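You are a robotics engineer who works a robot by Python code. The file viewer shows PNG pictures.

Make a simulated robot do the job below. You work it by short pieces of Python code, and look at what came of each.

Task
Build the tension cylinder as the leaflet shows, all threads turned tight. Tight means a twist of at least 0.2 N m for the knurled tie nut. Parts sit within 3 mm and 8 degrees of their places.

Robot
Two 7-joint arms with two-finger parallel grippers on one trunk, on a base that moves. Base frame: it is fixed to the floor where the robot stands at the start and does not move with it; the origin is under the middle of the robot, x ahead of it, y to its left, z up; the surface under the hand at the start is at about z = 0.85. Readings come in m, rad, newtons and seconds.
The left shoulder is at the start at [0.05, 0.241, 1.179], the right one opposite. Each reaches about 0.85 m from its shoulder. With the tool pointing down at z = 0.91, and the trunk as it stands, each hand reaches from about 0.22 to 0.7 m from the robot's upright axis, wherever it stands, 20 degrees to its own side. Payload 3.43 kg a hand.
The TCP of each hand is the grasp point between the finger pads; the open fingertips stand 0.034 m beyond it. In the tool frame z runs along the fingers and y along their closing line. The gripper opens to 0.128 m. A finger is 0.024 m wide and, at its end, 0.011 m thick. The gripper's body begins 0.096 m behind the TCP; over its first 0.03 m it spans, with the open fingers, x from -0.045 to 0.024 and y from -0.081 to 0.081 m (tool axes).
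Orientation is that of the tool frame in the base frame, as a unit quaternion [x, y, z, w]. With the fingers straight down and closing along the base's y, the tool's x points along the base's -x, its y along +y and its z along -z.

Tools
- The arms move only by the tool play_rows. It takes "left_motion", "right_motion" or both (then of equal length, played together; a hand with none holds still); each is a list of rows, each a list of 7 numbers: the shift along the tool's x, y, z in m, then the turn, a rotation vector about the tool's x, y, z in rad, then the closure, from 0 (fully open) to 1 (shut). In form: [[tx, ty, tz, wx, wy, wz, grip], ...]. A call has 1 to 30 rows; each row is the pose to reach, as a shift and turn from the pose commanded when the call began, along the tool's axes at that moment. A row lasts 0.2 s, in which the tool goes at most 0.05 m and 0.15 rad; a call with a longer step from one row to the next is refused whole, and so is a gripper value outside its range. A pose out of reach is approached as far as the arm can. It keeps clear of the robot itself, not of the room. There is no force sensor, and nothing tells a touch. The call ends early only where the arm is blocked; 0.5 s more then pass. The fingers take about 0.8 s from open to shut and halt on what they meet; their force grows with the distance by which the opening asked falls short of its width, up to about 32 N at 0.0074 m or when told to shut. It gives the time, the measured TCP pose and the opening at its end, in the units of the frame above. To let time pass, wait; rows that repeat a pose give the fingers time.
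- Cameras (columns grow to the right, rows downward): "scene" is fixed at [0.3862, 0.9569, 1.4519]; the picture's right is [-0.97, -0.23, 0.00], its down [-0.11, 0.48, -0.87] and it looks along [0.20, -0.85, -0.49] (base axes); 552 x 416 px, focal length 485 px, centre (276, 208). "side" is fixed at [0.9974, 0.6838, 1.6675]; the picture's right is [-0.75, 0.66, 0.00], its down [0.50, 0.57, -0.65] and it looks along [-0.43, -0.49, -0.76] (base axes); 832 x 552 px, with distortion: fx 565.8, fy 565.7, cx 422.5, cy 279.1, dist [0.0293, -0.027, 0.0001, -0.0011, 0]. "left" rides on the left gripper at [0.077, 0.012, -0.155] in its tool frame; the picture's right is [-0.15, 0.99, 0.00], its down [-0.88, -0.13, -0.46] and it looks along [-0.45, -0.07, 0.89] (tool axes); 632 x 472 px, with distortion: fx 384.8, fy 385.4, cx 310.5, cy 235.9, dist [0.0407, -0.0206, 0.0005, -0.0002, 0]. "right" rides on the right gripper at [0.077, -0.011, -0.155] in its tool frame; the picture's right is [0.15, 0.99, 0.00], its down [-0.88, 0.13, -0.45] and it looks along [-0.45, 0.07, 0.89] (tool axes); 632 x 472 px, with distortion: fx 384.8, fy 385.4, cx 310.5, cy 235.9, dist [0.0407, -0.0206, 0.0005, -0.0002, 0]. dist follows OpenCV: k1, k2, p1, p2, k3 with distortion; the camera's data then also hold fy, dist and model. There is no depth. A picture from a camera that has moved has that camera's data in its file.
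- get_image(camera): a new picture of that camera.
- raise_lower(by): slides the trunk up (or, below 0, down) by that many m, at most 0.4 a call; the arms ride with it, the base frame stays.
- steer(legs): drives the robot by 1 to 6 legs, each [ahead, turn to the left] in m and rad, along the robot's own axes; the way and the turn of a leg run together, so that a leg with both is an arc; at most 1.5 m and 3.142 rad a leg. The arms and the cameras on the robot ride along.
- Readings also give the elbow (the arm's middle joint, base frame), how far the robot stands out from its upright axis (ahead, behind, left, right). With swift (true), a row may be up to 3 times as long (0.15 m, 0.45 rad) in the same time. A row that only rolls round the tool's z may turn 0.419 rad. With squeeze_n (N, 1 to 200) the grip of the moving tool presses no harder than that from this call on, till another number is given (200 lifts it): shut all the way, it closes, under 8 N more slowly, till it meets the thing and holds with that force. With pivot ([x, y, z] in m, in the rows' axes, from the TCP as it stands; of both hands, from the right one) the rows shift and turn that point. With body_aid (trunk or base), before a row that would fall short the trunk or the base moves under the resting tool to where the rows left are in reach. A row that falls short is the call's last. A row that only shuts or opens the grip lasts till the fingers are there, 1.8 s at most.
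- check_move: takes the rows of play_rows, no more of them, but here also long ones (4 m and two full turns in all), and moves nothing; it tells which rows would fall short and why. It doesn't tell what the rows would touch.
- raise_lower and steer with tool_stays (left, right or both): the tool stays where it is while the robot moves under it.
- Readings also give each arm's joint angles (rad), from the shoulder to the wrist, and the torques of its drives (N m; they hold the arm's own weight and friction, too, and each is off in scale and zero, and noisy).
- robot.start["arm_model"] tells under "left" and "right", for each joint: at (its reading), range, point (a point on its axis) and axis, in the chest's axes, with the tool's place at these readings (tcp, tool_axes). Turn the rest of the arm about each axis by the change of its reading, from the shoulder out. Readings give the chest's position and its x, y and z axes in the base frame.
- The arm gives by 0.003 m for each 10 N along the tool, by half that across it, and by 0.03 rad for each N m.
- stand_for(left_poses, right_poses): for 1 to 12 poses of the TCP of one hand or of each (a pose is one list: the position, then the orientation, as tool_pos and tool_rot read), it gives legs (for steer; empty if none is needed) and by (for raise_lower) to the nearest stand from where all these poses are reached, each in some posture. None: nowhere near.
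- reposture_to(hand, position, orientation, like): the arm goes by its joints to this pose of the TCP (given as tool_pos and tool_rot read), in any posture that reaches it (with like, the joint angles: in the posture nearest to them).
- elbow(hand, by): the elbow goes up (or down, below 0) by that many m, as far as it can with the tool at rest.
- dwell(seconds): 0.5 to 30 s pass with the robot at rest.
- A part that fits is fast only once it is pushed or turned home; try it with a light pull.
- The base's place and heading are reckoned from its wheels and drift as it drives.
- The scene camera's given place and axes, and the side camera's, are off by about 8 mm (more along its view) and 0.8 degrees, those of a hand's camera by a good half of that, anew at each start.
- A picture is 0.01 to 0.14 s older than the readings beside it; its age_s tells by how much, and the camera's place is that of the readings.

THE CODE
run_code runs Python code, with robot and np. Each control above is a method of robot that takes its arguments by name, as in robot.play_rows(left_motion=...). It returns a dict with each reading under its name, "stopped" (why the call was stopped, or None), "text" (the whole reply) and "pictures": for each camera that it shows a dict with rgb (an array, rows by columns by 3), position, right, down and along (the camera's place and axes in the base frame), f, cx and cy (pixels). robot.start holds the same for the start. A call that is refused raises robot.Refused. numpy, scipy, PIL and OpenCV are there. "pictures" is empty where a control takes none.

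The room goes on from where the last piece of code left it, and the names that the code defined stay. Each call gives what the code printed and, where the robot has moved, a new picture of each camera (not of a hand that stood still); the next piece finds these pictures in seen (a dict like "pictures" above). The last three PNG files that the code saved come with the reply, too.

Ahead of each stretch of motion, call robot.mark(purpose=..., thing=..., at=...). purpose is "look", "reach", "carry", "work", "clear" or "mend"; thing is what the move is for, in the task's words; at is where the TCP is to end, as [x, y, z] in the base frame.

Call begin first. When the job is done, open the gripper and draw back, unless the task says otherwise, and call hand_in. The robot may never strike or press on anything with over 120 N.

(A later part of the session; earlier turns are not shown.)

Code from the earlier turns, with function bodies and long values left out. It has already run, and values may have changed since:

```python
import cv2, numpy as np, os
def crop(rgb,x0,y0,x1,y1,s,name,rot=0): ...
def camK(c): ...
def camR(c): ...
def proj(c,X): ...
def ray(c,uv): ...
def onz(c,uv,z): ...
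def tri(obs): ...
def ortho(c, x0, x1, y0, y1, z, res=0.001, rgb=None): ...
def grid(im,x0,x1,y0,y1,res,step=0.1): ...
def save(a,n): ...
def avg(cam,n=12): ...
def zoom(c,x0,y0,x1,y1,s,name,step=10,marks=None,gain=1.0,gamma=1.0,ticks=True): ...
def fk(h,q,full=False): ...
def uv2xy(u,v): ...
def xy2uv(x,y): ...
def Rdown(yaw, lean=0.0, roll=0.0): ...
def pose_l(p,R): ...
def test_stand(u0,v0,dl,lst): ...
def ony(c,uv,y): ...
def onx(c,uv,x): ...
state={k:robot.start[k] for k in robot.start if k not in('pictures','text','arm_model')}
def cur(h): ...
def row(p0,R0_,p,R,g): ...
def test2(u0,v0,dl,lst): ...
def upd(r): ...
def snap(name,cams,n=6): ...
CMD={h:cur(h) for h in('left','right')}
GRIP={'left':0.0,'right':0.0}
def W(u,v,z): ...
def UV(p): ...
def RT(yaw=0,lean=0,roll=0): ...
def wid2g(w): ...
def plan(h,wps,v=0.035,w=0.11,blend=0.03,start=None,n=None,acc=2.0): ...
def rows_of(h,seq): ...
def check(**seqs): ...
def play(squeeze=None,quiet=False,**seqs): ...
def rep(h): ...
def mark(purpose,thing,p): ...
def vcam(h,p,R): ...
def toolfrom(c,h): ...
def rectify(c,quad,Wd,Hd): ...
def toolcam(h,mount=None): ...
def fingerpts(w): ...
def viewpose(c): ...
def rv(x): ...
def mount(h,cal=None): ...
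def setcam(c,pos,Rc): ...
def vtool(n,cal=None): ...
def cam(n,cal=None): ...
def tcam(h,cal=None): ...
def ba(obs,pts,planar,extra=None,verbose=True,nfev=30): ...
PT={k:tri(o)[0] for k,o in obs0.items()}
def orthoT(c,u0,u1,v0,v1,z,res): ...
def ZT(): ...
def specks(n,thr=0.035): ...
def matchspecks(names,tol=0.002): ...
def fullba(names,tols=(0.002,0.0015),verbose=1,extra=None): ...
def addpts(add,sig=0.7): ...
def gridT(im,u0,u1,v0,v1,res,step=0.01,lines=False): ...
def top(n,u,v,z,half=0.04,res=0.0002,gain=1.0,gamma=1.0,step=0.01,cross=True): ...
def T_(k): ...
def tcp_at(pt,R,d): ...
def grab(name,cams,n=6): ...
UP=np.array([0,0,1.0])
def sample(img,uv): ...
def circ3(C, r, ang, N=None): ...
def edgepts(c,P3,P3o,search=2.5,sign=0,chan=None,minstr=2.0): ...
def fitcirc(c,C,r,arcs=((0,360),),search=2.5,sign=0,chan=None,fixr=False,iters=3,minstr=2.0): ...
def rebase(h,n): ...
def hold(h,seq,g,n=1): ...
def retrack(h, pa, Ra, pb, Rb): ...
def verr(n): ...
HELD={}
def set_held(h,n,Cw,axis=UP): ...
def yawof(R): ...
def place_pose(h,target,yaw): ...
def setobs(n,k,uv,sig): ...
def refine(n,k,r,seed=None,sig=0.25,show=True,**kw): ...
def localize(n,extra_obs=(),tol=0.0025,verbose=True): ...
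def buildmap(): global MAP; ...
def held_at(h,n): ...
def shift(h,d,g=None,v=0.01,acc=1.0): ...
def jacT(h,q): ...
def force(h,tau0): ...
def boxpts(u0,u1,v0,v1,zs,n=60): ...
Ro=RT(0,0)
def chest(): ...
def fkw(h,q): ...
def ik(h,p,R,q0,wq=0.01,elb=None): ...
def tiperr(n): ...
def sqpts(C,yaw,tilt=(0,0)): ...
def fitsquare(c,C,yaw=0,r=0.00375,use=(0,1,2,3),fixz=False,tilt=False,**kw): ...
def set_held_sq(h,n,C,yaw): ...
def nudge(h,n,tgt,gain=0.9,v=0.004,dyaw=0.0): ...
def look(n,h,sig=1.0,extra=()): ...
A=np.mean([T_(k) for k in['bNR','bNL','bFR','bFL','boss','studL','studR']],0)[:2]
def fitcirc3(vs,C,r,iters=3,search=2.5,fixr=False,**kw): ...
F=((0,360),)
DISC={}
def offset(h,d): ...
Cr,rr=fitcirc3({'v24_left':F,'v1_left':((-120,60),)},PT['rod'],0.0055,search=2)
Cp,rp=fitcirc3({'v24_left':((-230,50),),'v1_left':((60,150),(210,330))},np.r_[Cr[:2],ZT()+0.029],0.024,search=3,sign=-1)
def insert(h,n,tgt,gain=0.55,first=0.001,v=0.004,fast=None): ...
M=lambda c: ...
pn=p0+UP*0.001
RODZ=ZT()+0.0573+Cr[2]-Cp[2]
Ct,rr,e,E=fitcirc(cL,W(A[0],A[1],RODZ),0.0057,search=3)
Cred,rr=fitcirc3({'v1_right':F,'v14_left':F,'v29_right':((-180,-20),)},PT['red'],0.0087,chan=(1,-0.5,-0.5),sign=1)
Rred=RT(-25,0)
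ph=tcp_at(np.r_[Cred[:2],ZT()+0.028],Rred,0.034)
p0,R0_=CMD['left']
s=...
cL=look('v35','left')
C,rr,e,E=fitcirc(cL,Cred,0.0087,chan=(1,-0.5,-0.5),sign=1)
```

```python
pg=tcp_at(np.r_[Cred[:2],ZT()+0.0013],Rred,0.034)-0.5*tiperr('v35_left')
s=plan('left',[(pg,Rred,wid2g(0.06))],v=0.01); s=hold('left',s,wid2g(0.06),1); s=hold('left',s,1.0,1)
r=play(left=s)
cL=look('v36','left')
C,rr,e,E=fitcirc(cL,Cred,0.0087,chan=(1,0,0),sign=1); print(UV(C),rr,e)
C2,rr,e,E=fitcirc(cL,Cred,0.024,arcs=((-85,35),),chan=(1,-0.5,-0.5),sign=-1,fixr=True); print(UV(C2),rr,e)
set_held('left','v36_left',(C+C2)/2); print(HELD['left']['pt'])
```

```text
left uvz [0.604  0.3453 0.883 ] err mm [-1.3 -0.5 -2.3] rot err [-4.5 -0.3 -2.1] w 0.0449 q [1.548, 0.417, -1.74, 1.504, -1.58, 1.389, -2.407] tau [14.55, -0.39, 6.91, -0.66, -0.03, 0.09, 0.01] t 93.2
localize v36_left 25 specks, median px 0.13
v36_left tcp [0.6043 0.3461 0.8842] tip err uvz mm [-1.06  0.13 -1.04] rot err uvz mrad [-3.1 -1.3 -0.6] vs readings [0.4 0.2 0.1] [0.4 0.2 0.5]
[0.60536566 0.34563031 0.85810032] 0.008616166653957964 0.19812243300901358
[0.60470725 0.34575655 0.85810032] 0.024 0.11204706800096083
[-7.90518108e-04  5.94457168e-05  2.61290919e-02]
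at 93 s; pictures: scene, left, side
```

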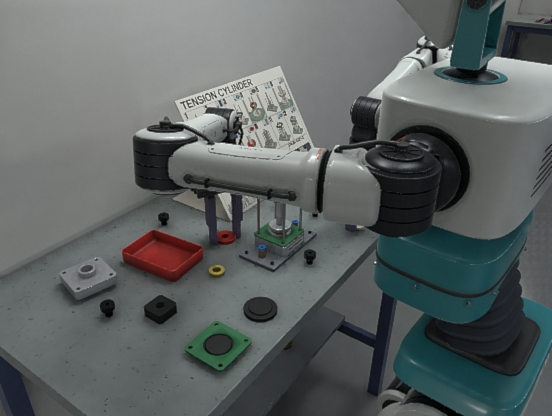

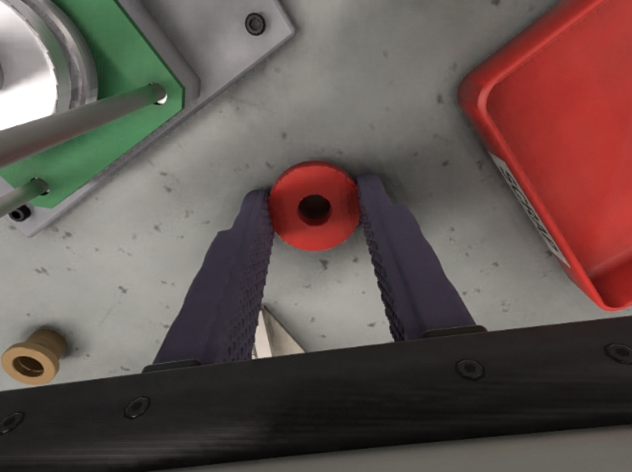

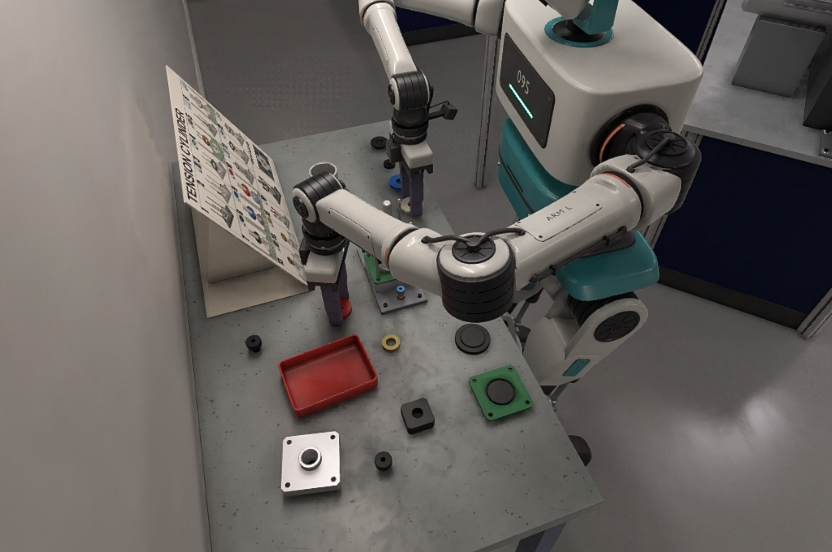

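```python
set_held('left','v36_left',C)
p0,R0_=CMD['left']
sL=plan('left',[(p0+W(0,0.005,0.05),R0_,1.0,0.025),(W(0.57,0.51,1.09),RT(0,0),1.0)])
ROD=W(A[0]-0.001,A[1],RODZ)
def carry_disc(h,thick,via,gap=0.006,yaw=0,lift=0.02):
    tgt=ROD+UP*(thick+gap); pp,Rp=place_pose(h,tgt,yaw); p0,R0_=CMD[h]
    w=[(p0+UP*lift,R0_,1.0,0.012)] if lift else []
    if via is not None: w+=[(W(via[0],via[1],pp[2]+0.018),Rp,1.0)]
    w+=[(pp+UP*0.016,Rp,1.0,0.03),(pp,Rp,1.0,0.008)]
    return plan(h,w,v=0.04,w=0.13),tgt
sR,tgt=carry_disc('right',0.006,(0.44,0.205))
print(len(sL),len(sR),check(left=sL+[sL[-1]]*(len(sR)-len(sL)),right=sR)); print(np.array([UV(x[0]) for x in sR]).round(3).tolist())
mark('carry','white disc',sR[-1][0]-UP*0.13)
r=play(left=sL,right=sR)
cL=look('v37','left'); c=look('v37','right'); Cw=held_at('right','v37_right'); print(UV(Cw-tgt)*1000)
zoom(c,250,130,400,280,7,'c1.png',10,gain=1.2,gamma=0.8,marks=proj(c,circ3(ROD,0.0057,np.arange(0,360,15))))
```

```text
11 15 every row is in reach
[[0.389, 0.129, 0.895], [0.39, 0.13, 0.903], [0.393, 0.135, 0.923], [0.401, 0.146, 0.954], [0.41, 0.161, 0.988], [0.42, 0.175, 1.022], [0.429, 0.189, 1.057], [0.439, 0.205, 1.084], [0.451, 0.226, 1.096], [0.465, 0.251, 1.096], [0.478, 0.276, 1.096], [0.487, 0.293, 1.093], [0.49, 0.299, 1.087], [0.49, 0.299, 1.081], [0.49, 0.299, 1.079]]
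left uvz [0.5691 0.5098 1.09  ] err mm [-0.9 -0.2  0. ] rot err [ 1.2 -4.3 -0.5] w 0.0449 q [1.918, 0.894, -1.58, 1.749, -1.309, 1.787, -2.175] tau [11.35, -1.91, 6.81, -2.0, 0.0, 0.04, 0.02] t 96.5
right uvz [0.4889 0.2984 1.0784] err mm [-0.6 -0.4 -0.8] rot err [-1.4 -1.8 -0.5] w 0.0471 q [1.957, 0.119, -1.588, 1.593, -1.189, 1.588, -1.749] tau [11.11, 2.06, 5.49, -2.57, -0.1, -0.23, 0.15] t 96.5
localize v37_left 68 specks, median px 0.11
v37_left tcp [0.5699 0.5105 1.0909] tip err uvz mm [-0.05  0.58  0.89] rot err uvz mrad [ 2.  -2.5  0.6] vs readings [ 0.7 -0.1  0.7] [-1.1  0.8  0.4]
localize v37_right 93 specks, median px 0.12
v37_right tcp [0.4888 0.2984 1.0792] tip err uvz mm [-0.71 -0.37  0.04] rot err uvz mrad [-0.3 -1.4  0.4] vs readings [-0.5  0.8  0.7] [-0.   0.7  0.8]
[-0.70836872 -0.36452618  0.04517025]
at 97 s; pictures: scene, right, left, side, c1.png
```

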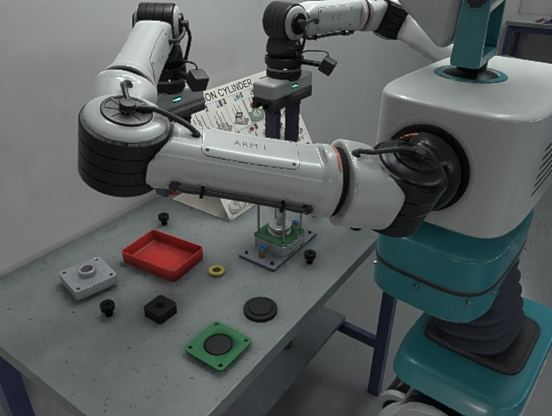

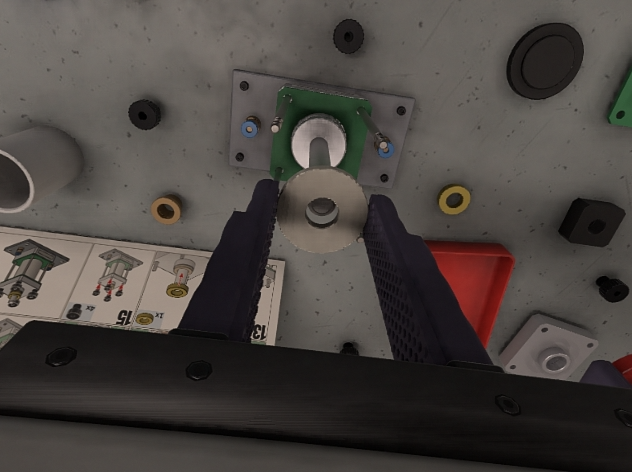

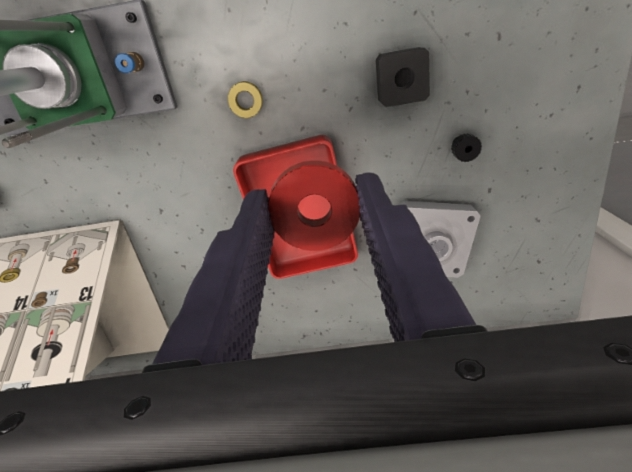

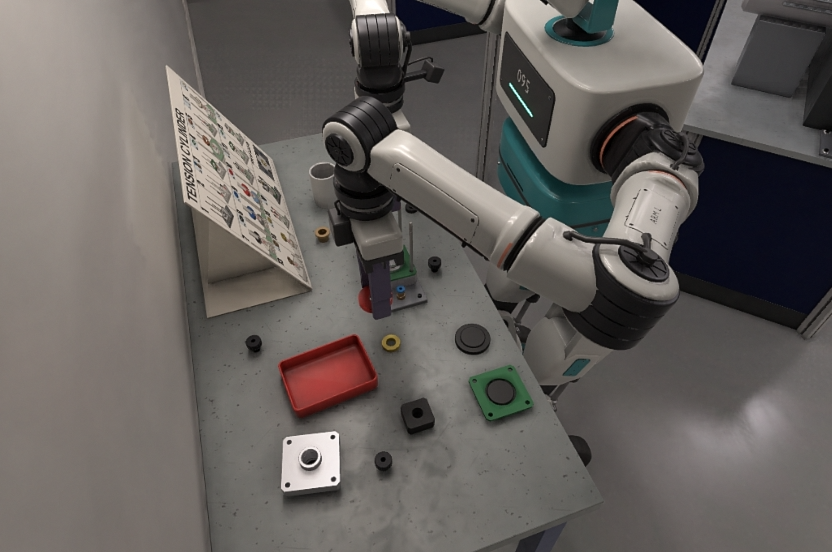

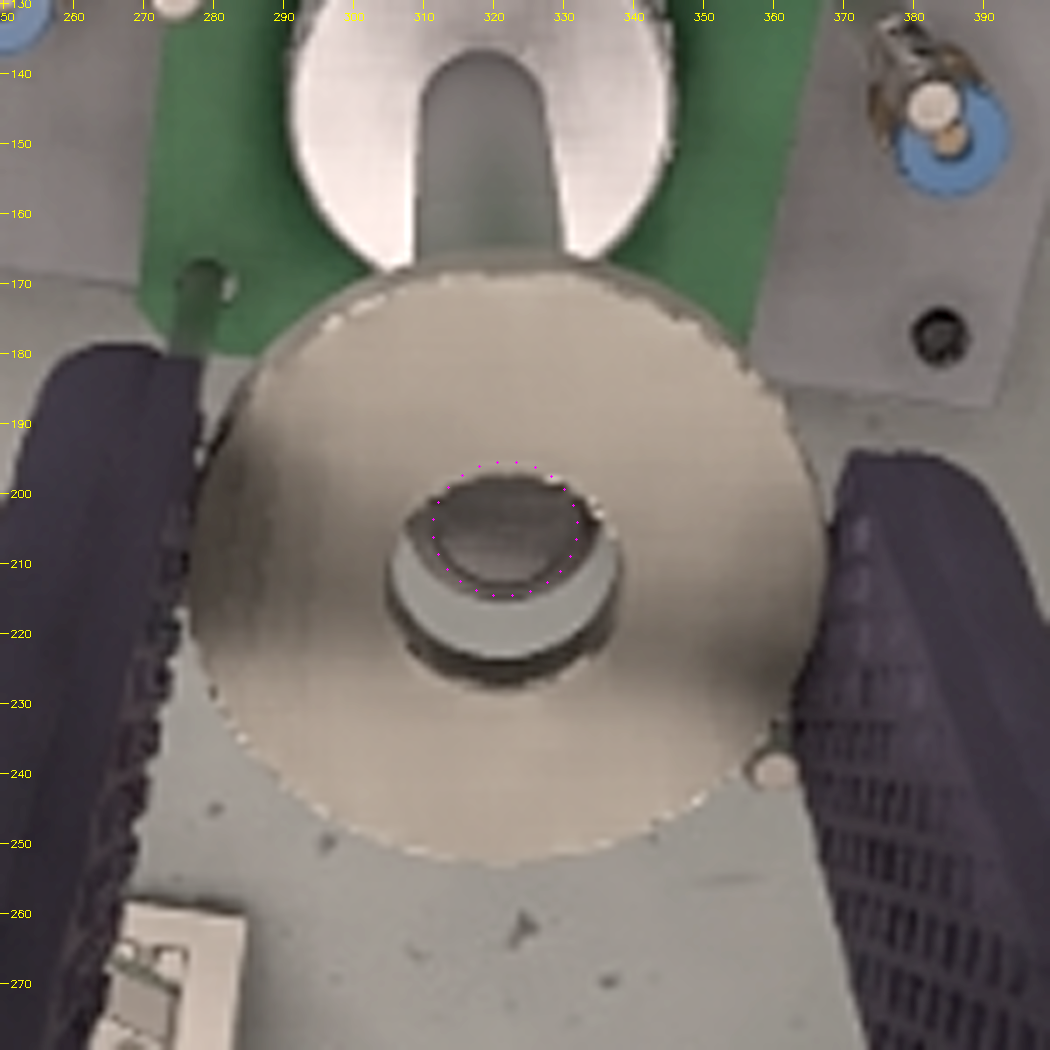

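```python
def slide(h,n,ztop,endxy,gain=0.6,vfast=0.02,entry=0.014):
    Cw=held_at(h,n); p0,R0_=CMD[h]; d=np.r_[(ROD-Cw)[:2],0]*gain; d2=d+np.r_[(np.asarray(endxy)-ROD[:2]),0]; H=Cw[2]-ztop
    return plan(h,[(p0+d-UP*0.002,R0_,None,0.002),(p0+d-UP*entry,R0_,None,0.005),(p0+d2-UP*(H-0.008),R0_,None,vfast),(p0+d2-UP*H,R0_,None,0.005)],acc=1.5)
PIS=W(A[0]+0.0001,A[1]-0.0003,ZT()+0.0573)
tau0=np.array(state['right_joint torques'])
s=slide('right','v37_right',ZT()+0.0665,PIS[:2]); print(len(s),check(right=s))
r=play(right=s)
c=look('v38','right',1.5); Cw=held_at('right','v38_right'); print(UV(Cw-PIS)*1000,force('right',tau0))
grab('v38',['left']); localize('v38_left'); cL=cam('v38_left')
a=zoom(c,240,120,410,290,5,None,10,gain=1.2,gamma=0.8); b=zoom(cL,0,0,170,170,5,None,10,gain=1.0,gamma=0.9); save(np.hstack([a,b]),'c1.png')
```

```text
13 every row is in reach
right uvz [0.4916 0.2987 0.9455] err mm [ 0.5 -0.   1.2] rot err [ 0.9 -0.2 -0.5] w 0.0471 q [1.752, 0.105, -1.775, 1.674, -1.407, 1.37, -1.693] tau [11.79, 0.74, 5.72, -1.35, -0.05, -0.21, 0.13] t 99.4
localize v38_right 59 specks, median px 0.14
v38_right tcp [0.4911 0.2986 0.9454] tip err uvz mm [ 0.   -0.12  1.12] rot err uvz mrad [-0.4  0.4  0.2] vs readings [-0.4 -0.6 -0.1] [-1.2 -0.  -0.1]
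[ 0.42662398  0.09650655 10.2790675 ] [-2.7  0.4  2.1]
localize v38_left 67 specks, median px 0.12
v38_left tcp [0.5699 0.5105 1.0908] tip err uvz mm [-0.07  0.58  0.81] rot err uvz mrad [ 2.1 -2.4  0.6] vs readings [ 0.7 -0.1  0.8] [-1.   0.9  0.5]
at 99 s; pictures: scene, right, side, c1.png
```

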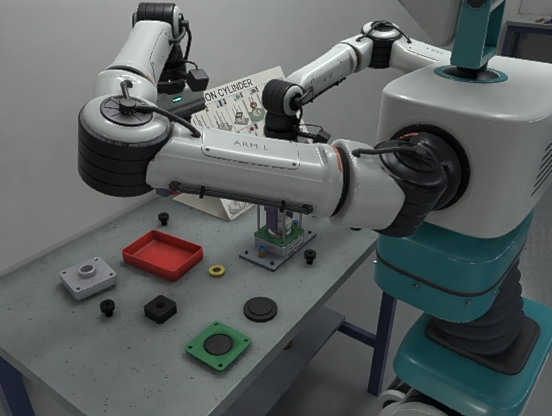

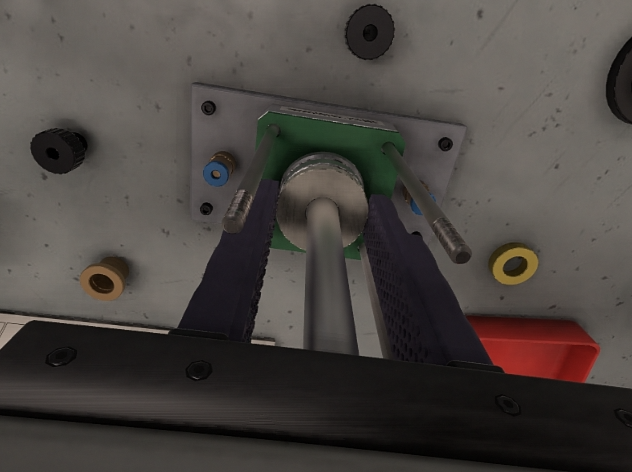

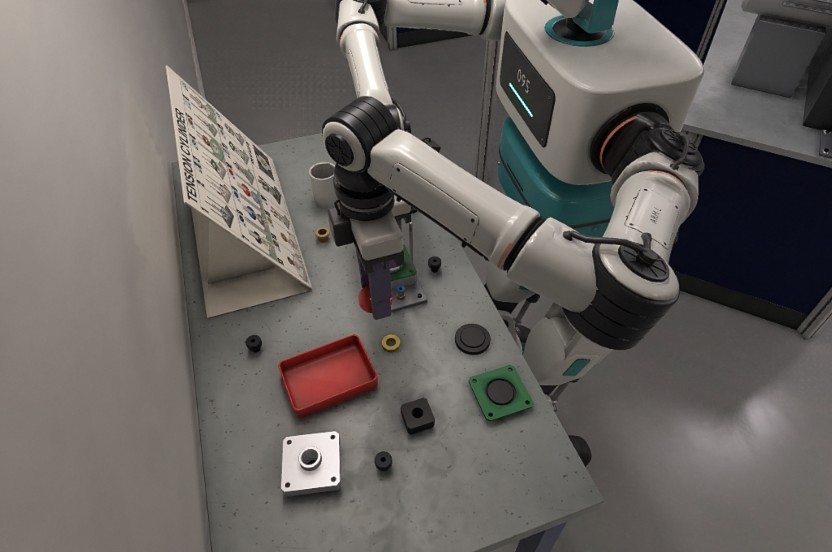

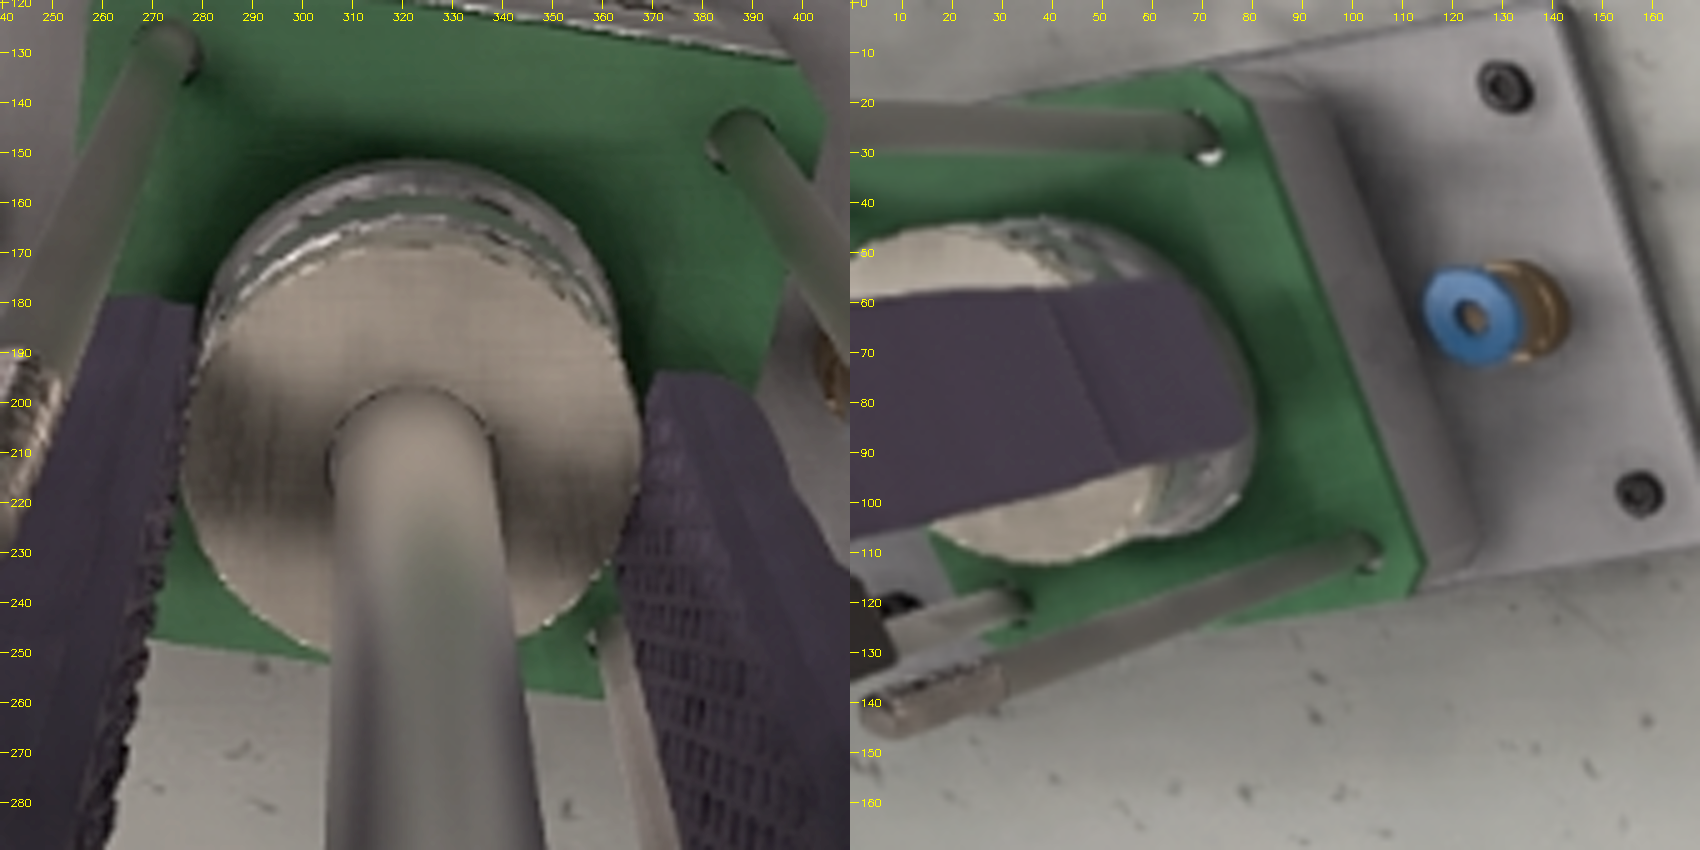

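```python
tau0=np.array(state['right_joint torques'])
r=play(right=shift('right',W(-0.0002,-0.0001,-0.0045),v=0.003))
c=look('v39','right',1.5); Cw=held_at('right','v39_right'); print(UV(Cw-PIS)*1000,force('right',tau0))
```

```text
right uvz [0.4921 0.2984 0.9411] err mm [ 1.2 -0.1  1.3] rot err [ 0.5 -2.1 -0.5] w 0.0471 q [1.747, 0.105, -1.78, 1.674, -1.414, 1.363, -1.691] tau [11.03, 0.16, 4.9, -1.79, -0.05, -0.18, 0.14] t 100.3
localize v39_right 58 specks, median px 0.14
v39_right tcp [0.4912 0.2986 0.9424] tip err uvz mm [0.28 0.09 2.63] rot err uvz mrad [ 1.3 -1.   0.3] vs readings [-1.1  0.6  0.7] [-0.1 -0.3 -0.1]
[0.50595857 0.20733982 7.28663208] [ 0.9  1.  -3.2]
at 100 s; pictures: scene, side
```

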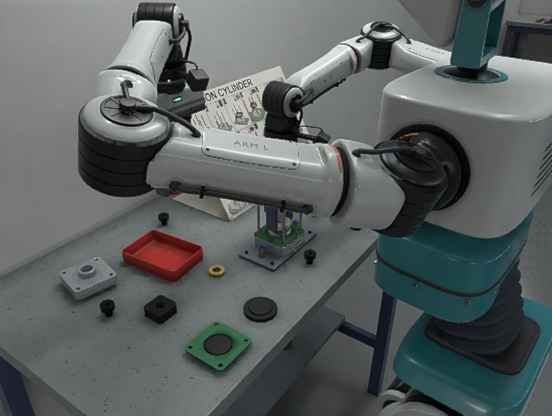

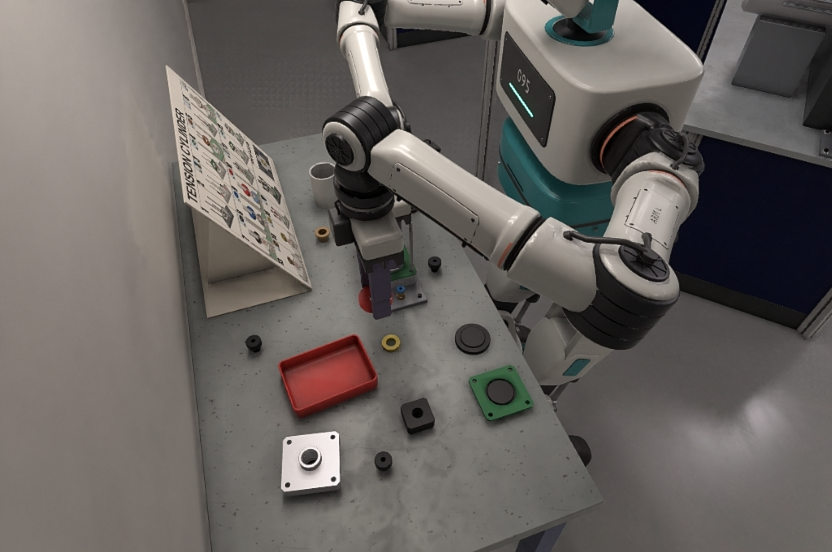

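```python
def release_rise(h,wopen,ease=0.0015,clear=0.014):
    p0,R0_=CMD[h]; pn=p0+UP*ease; g=wid2g(wopen)
    return [(pn,R0_,GRIP[h]),(pn,R0_,g)],pn,np.r_[pn[:2],RODZ+clear+0.034],g
def plan_from(h,start,g,wps,**kw):
    g0=GRIP[h]; GRIP[h]=g
    try: return plan(h,wps,start=start,**kw)
    finally: GRIP[h]=g0
Cbk=DISC['black'][0]; ph=tcp_at(np.r_[Cbk[:2],ZT()+0.033],Ro,0.034)
s,pn,pu,g=release_rise('right',0.06); R0_=CMD['right'][1]
s+=plan_from('right',(pn,R0_),g,[(pn+UP*0.01,R0_,None,0.012),(pu+UP*0.012,R0_,None,0.04),(W(0.47,0.19,pu[2]+0.005),Ro,None),(ph+W(0,0.02,0.05),Ro,wid2g(0.062)),(ph,Ro,None,0.02)],v=0.045)
print(len(s),check(right=s)); print(np.array([UV(x[0]) for x in s]).round(3).tolist())
mark('clear','white disc',pu)
r=play(right=s[:2],quiet=True)
mark('reach','black disc',ph-UP*0.026)
r=play(right=s[2:])
c=look('v40','right')
grab('v40',['left']); localize('v40_left'); cL=cam('v40_left')
Cb,rr,e,E=fitcirc(c,Cbk,0.0215,arcs=((-100,100),),sign=1); print(UV(Cb),rr,e)
a=zoom(c,240,110,410,280,5,None,10,gain=1.5,gamma=0.8); b=zoom(cL,0,0,170,170,5,None,10,gain=1.0,gamma=0.9,marks=proj(cL,circ3(PIS+UP*0.006,0.024,np.arange(0,360,10)))); save(np.hstack([a,b]),'c1.png')
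```

```text
21 every row is in reach
[[0.491, 0.299, 0.941], [0.491, 0.299, 0.941], [0.491, 0.299, 0.945], [0.491, 0.299, 0.962], [0.491, 0.299, 0.996], [0.491, 0.299, 1.036], [0.49, 0.296, 1.073], [0.487, 0.277, 1.093], [0.479, 0.238, 1.095], [0.47, 0.195, 1.089], [0.46, 0.155, 1.076], [0.449, 0.115, 1.059], [0.438, 0.076, 1.041], [0.427, 0.037, 1.024], [0.416, -0.002, 1.006], [0.405, -0.042, 0.989], [0.395, -0.076, 0.971], [0.391, -0.096, 0.953], [0.391, -0.104, 0.935], [0.391, -0.109, 0.921], [0.391, -0.111, 0.917]]
right uvz [ 0.3895 -0.1127  0.9143] err mm [-1.1 -1.7 -2.2] rot err [ 3.2 -4.7 -2.8] w 0.0611 q [1.67, 1.557, -1.789, 2.234, -1.644, 1.473, -2.541] tau [5.02, -0.41, 5.13, 0.16, -0.05, -0.12, 0.24] t 105.5
localize v40_right 23 specks, median px 0.09
v40_right tcp [ 0.3901 -0.1124  0.9146] tip err uvz mm [-0.38 -1.34 -1.91] rot err uvz mrad [ 2.  -2.9 -4. ] vs readings [-0.2  0.4 -0. ] [-0.8  0.4 -0.9]
localize v40_left 71 specks, median px 0.11
v40_left tcp [0.5698 0.5105 1.0909] tip err uvz mm [-0.08  0.6   0.91] rot err uvz mrad [ 2.  -2.4  0.7] vs readings [ 0.7 -0.   0.8] [-1.1  0.9  0.5]
[ 0.39065199 -0.11106248  0.86174056] 0.021579315829762313 0.10676598580460123
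at 106 s; pictures: scene, right, side, c1.png
```

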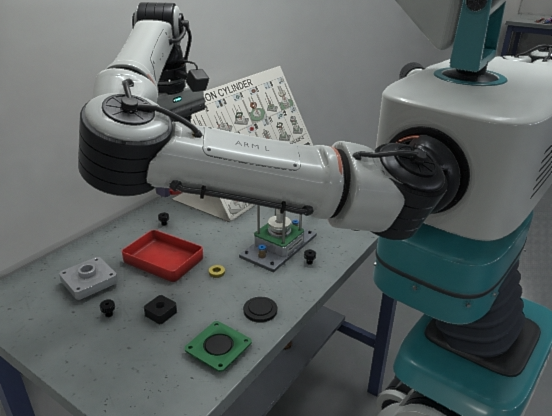

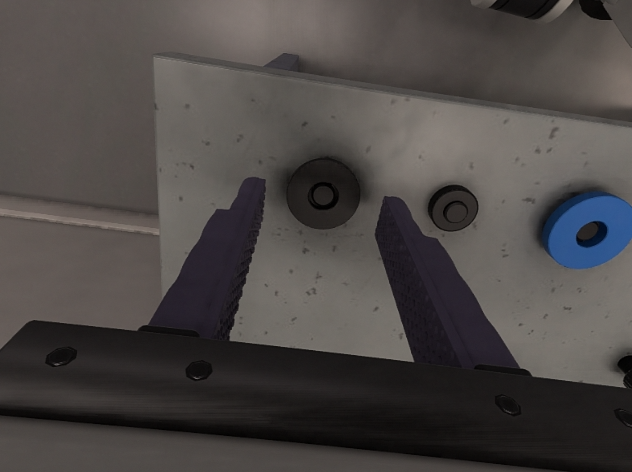

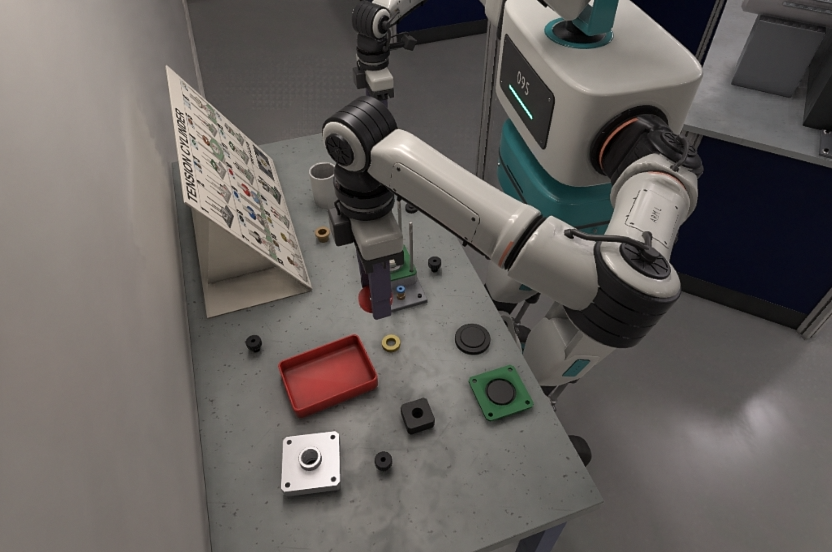

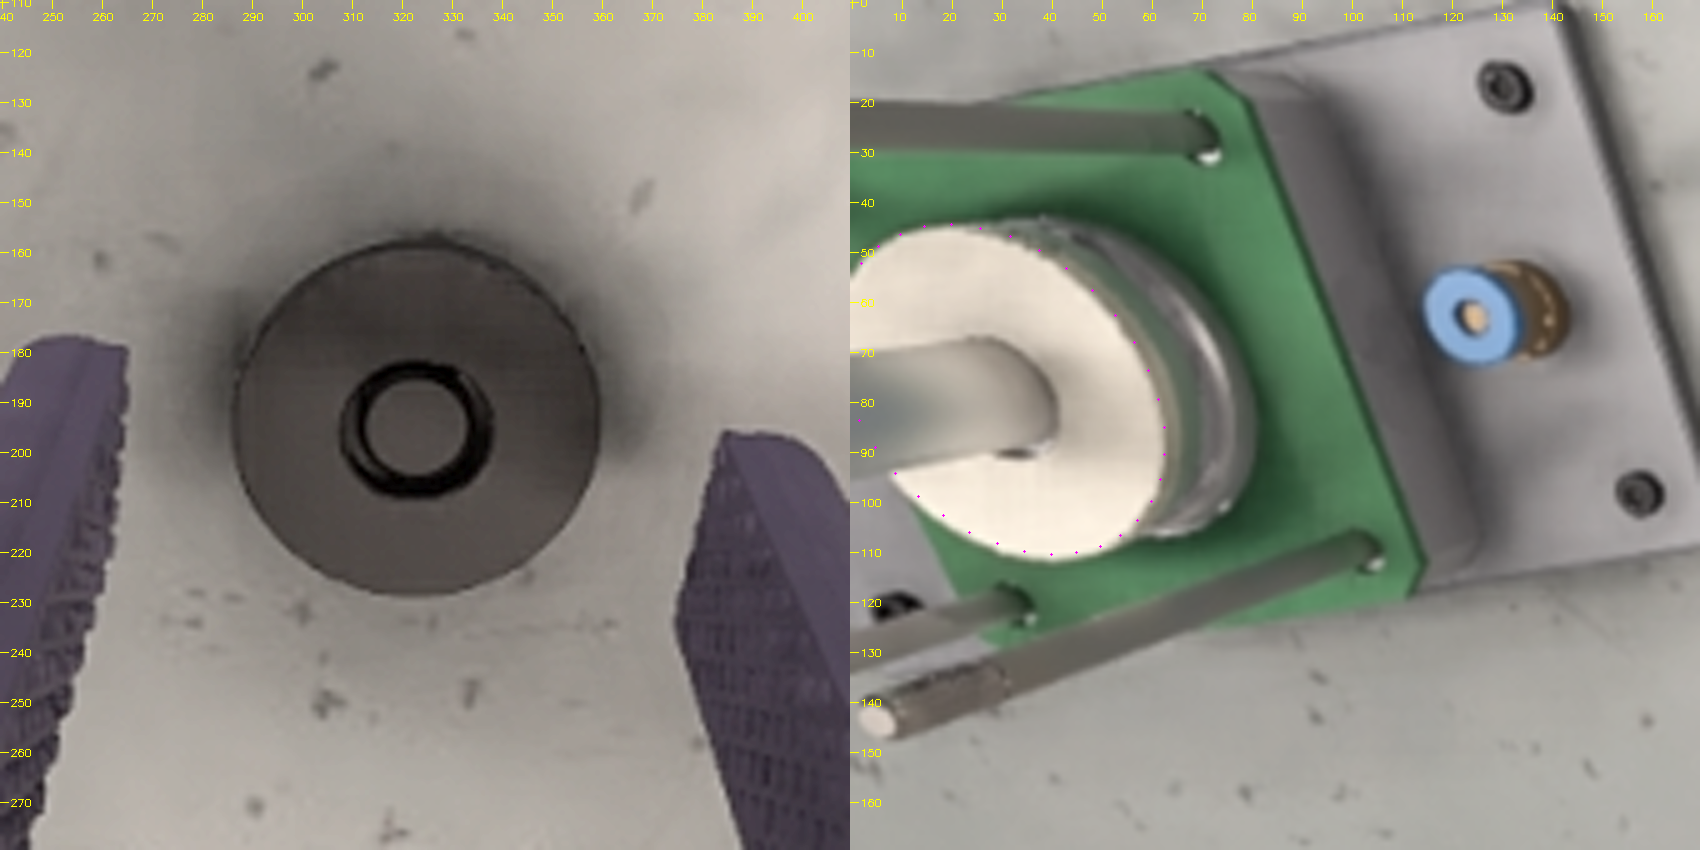

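```python
def grasp(h,n,Cxy,ztip,R,wpre,gain=0.5,squeeze=None,v=0.01):
    pg=tcp_at(np.r_[Cxy[:2],ztip],R,0.034)-gain*tiperr(n)
    s=plan(h,[(pg,R,wid2g(wpre))],v=v); s=hold(h,s,wid2g(wpre),1); s=hold(h,s,1.0,1)
    return play(squeeze=squeeze,**{h:s})
r=grasp('right','v40_right',Cb,ZT()+0.007,Ro,0.055,squeeze=20)
c=look('v41','right')
Cd,rr,e,E=fitcirc(c,Cb,0.0215,arcs=((-60,60),(120,240)),sign=1); print(UV(Cd),rr,e)
Cd2,rr,e,E=fitcirc(c,Cb,0.0215,arcs=((-60,60),),sign=1,fixr=True); print(UV(Cd2),rr,e)
set_held('right','v41_right',Cd2); print(HELD['right']['pt'])
zoom(c,250,140,400,270,7,'c1.png',10,gain=1.6,gamma=0.8,marks=proj(c,circ3(Cd2,0.0215,np.arange(0,360,10))))
```

```text
right uvz [ 0.3903 -0.1128  0.8913] err mm [-0.6 -2.4 -0.2] rot err [ 2.  -0.4 -4.8] w 0.0421 q [1.618, 1.541, -1.822, 2.217, -1.695, 1.405, -2.534] tau [5.08, -0.87, 4.75, 0.36, -0.04, -0.11, 0.21] t 108.0
localize v41_right 19 specks, median px 0.13
v41_right tcp [ 0.391  -0.1125  0.8913] tip err uvz mm [ 0.17 -2.04 -0.25] rot err uvz mrad [ 0.8 -1.  -5. ] vs readings [ 0.4  0.5 -0.5] [-0.4 -0.5  0.3]
[ 0.39065821 -0.11229577  0.86174056] 0.021508490359585054 0.10054130675281689
[ 0.39066928 -0.11228532  0.86174056] 0.0215 0.09000579164927276
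[0.00035022 0.00014537 0.02951661]
at 108 s; pictures: scene, right, side, c1.png
```

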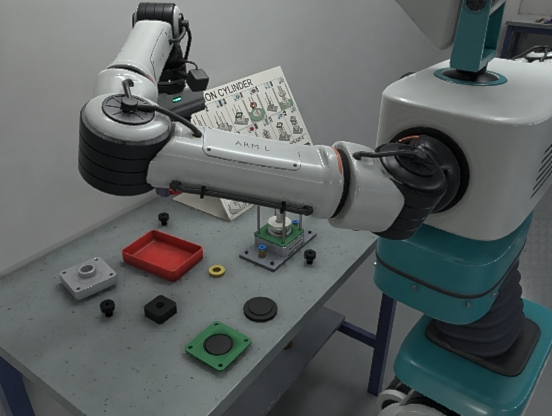

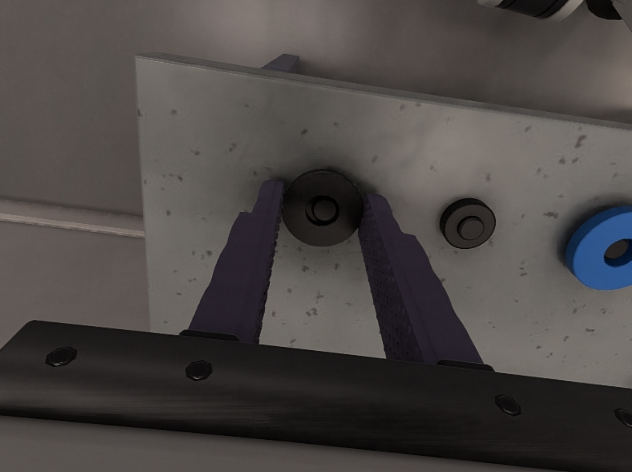

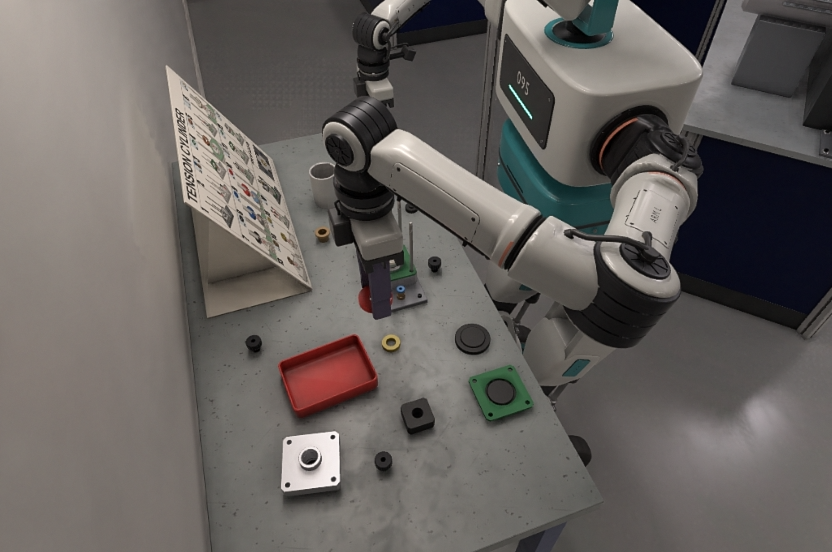

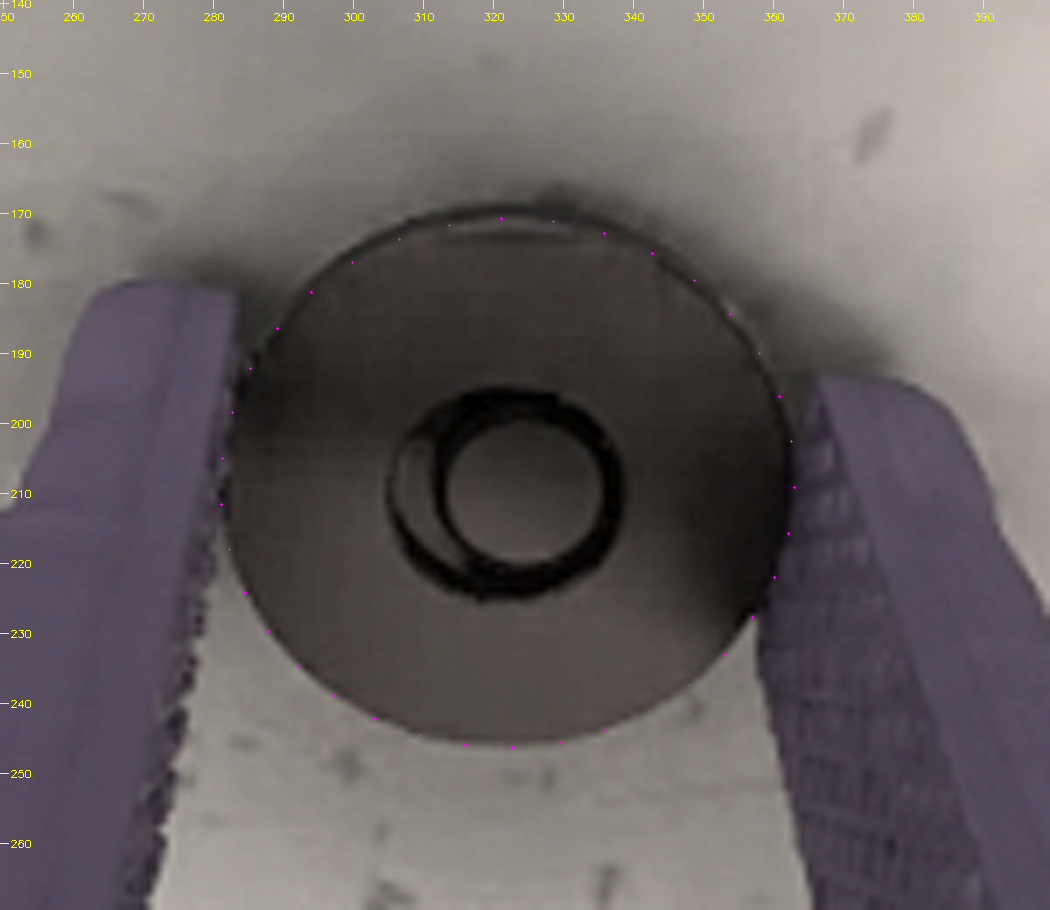

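```python
ROD=W(A[0]-0.0011,A[1]-0.0001,RODZ)
p0,R0_=CMD['right']
s0=[(p0+W(0,0.0008,0.002),R0_,1.0)]
tgt=ROD+UP*(0.004+0.006); pp,Rp=place_pose('right',tgt,0)
s=s0+plan('right',[(p0+W(0,0.001,0.02),R0_,1.0,0.012),(W(0.45,0.18,pp[2]+0.018),Rp,1.0),(pp+UP*0.016,Rp,1.0,0.03),(pp,Rp,1.0,0.008)],start=(s0[0][0],R0_),v=0.042)
print(len(s),check(right=s))
mark('carry','black disc',s[-1][0]-UP*0.13)
r=play(right=s)
c=look('v42','right'); Cw=held_at('right','v42_right'); print(UV(Cw-tgt)*1000)
zoom(c,250,130,400,280,7,'c1.png',10,gain=1.2,gamma=0.8,marks=np.vstack([proj(c,circ3(ROD,0.0054,np.arange(0,360,15))),proj(c,circ3(Cw,0.0215,np.arange(0,360,10)))]))
```

```text
19 every row is in reach
right uvz [0.4905 0.2976 1.0775] err mm [ 0.2 -1.  -0.9] rot err [ 1.5  0.8 -4.8] w 0.0421 q [1.951, 0.119, -1.587, 1.595, -1.196, 1.59, -1.744] tau [11.22, 1.32, 5.31, -2.92, -0.08, -0.17, 0.13] t 112.1
localize v42_right 91 specks, median px 0.13
v42_right tcp [0.4895 0.2981 1.078 ] tip err uvz mm [-0.72 -0.53 -0.4 ] rot err uvz mrad [-0.  -1.  -5.3] vs readings [-0.1  0.3 -0.3] [-0.5 -1.4 -0.6]
[-0.71931059 -0.52854442 -0.40029138]
at 112 s; pictures: scene, right, side, c1.png
```

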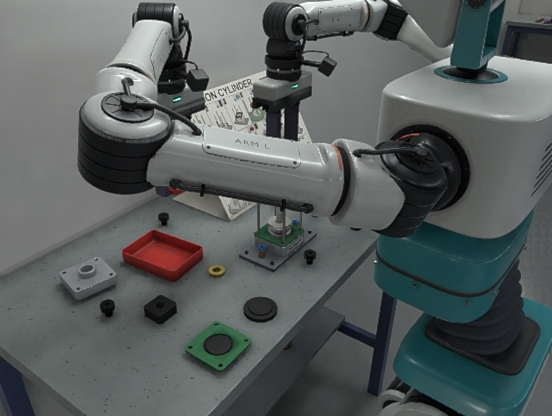

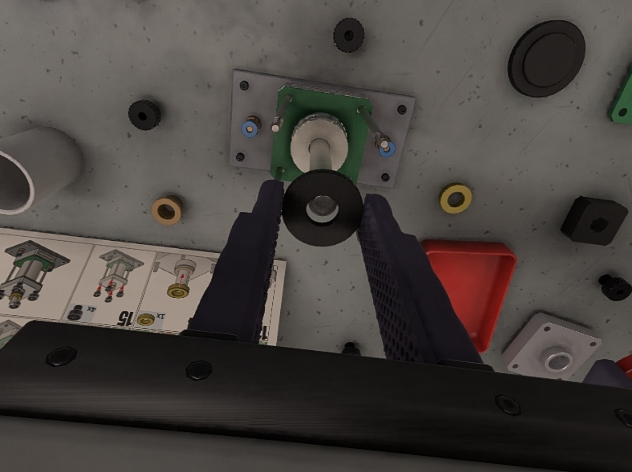

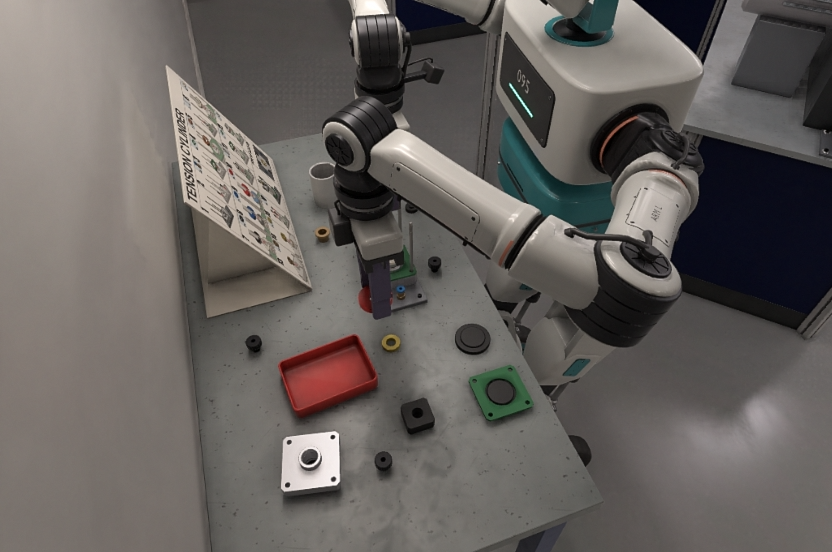

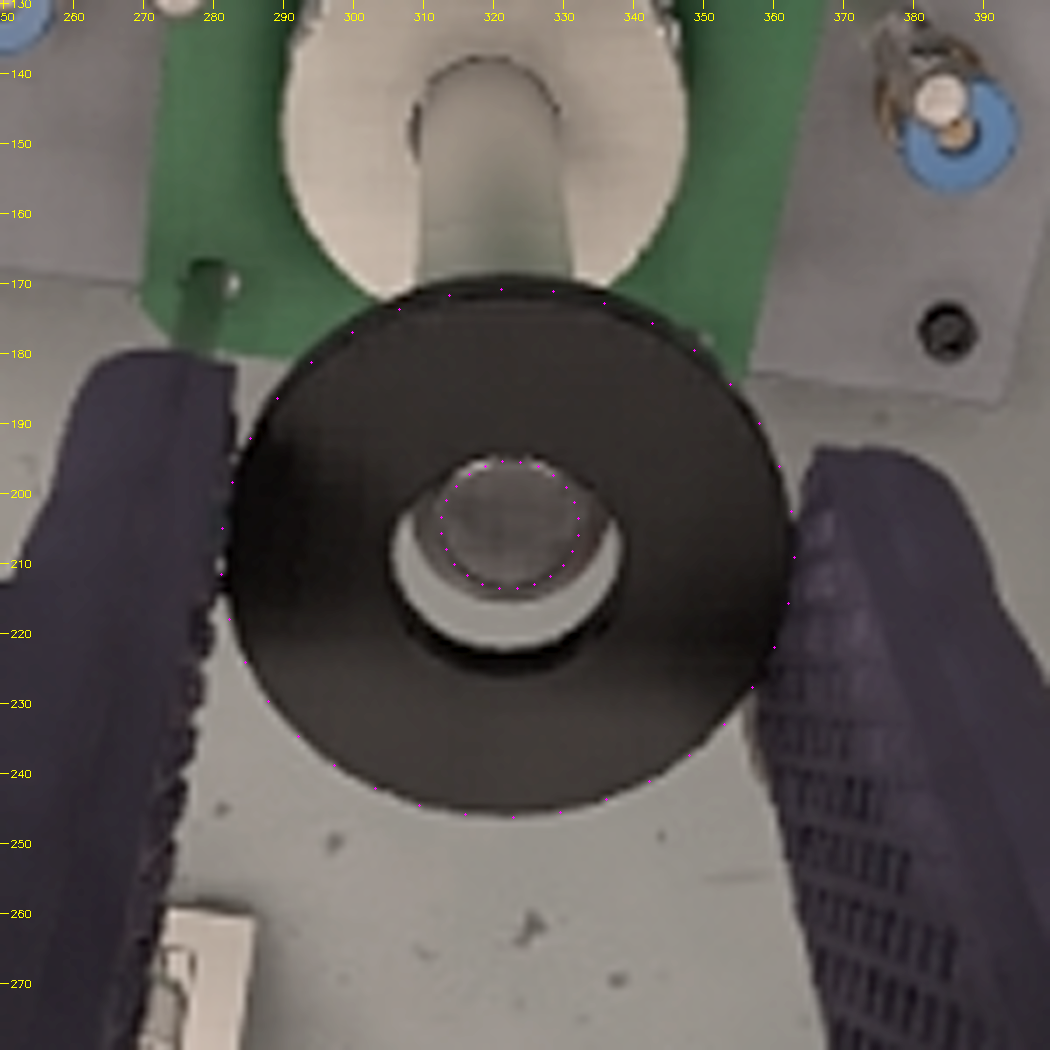

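```python
tau0=np.array(state['right_joint torques'])
s=slide('right','v42_right',ZT()+0.0668,PIS[:2]-W(0.0003,0,0)[:2])
r=play(right=s)
c=look('v43','right',1.5); Cw=held_at('right','v43_right'); print(UV(Cw-PIS)*1000,force('right',tau0))
zoom(c,240,120,410,290,5,'c1.png',10,gain=1.3,gamma=0.8,marks=proj(c,circ3(Cw,0.0215,np.arange(0,360,10))))
```

```text
right uvz [0.4925 0.2981 0.9491] err mm [ 0.8 -0.6  2.8] rot err [ 2.8 -3.5 -4.8] w 0.0421 q [1.759, 0.108, -1.77, 1.677, -1.403, 1.375, -1.686] tau [9.98, 0.21, 4.18, -1.58, -0.12, -0.35, 0.15] t 114.9
localize v43_right 58 specks, median px 0.14
v43_right tcp [0.4911 0.2977 0.949 ] tip err uvz mm [-0.5  -0.99  2.78] rot err uvz mrad [ 0.1 -1.8 -5. ] vs readings [-0.4 -0.   0.3] [-1.8 -0.6 -0.5]
[-0.37113538 -0.67547742 12.67562321] [-2.1  0.6 -3.3]
at 115 s; pictures: scene, right, side, c1.png
```

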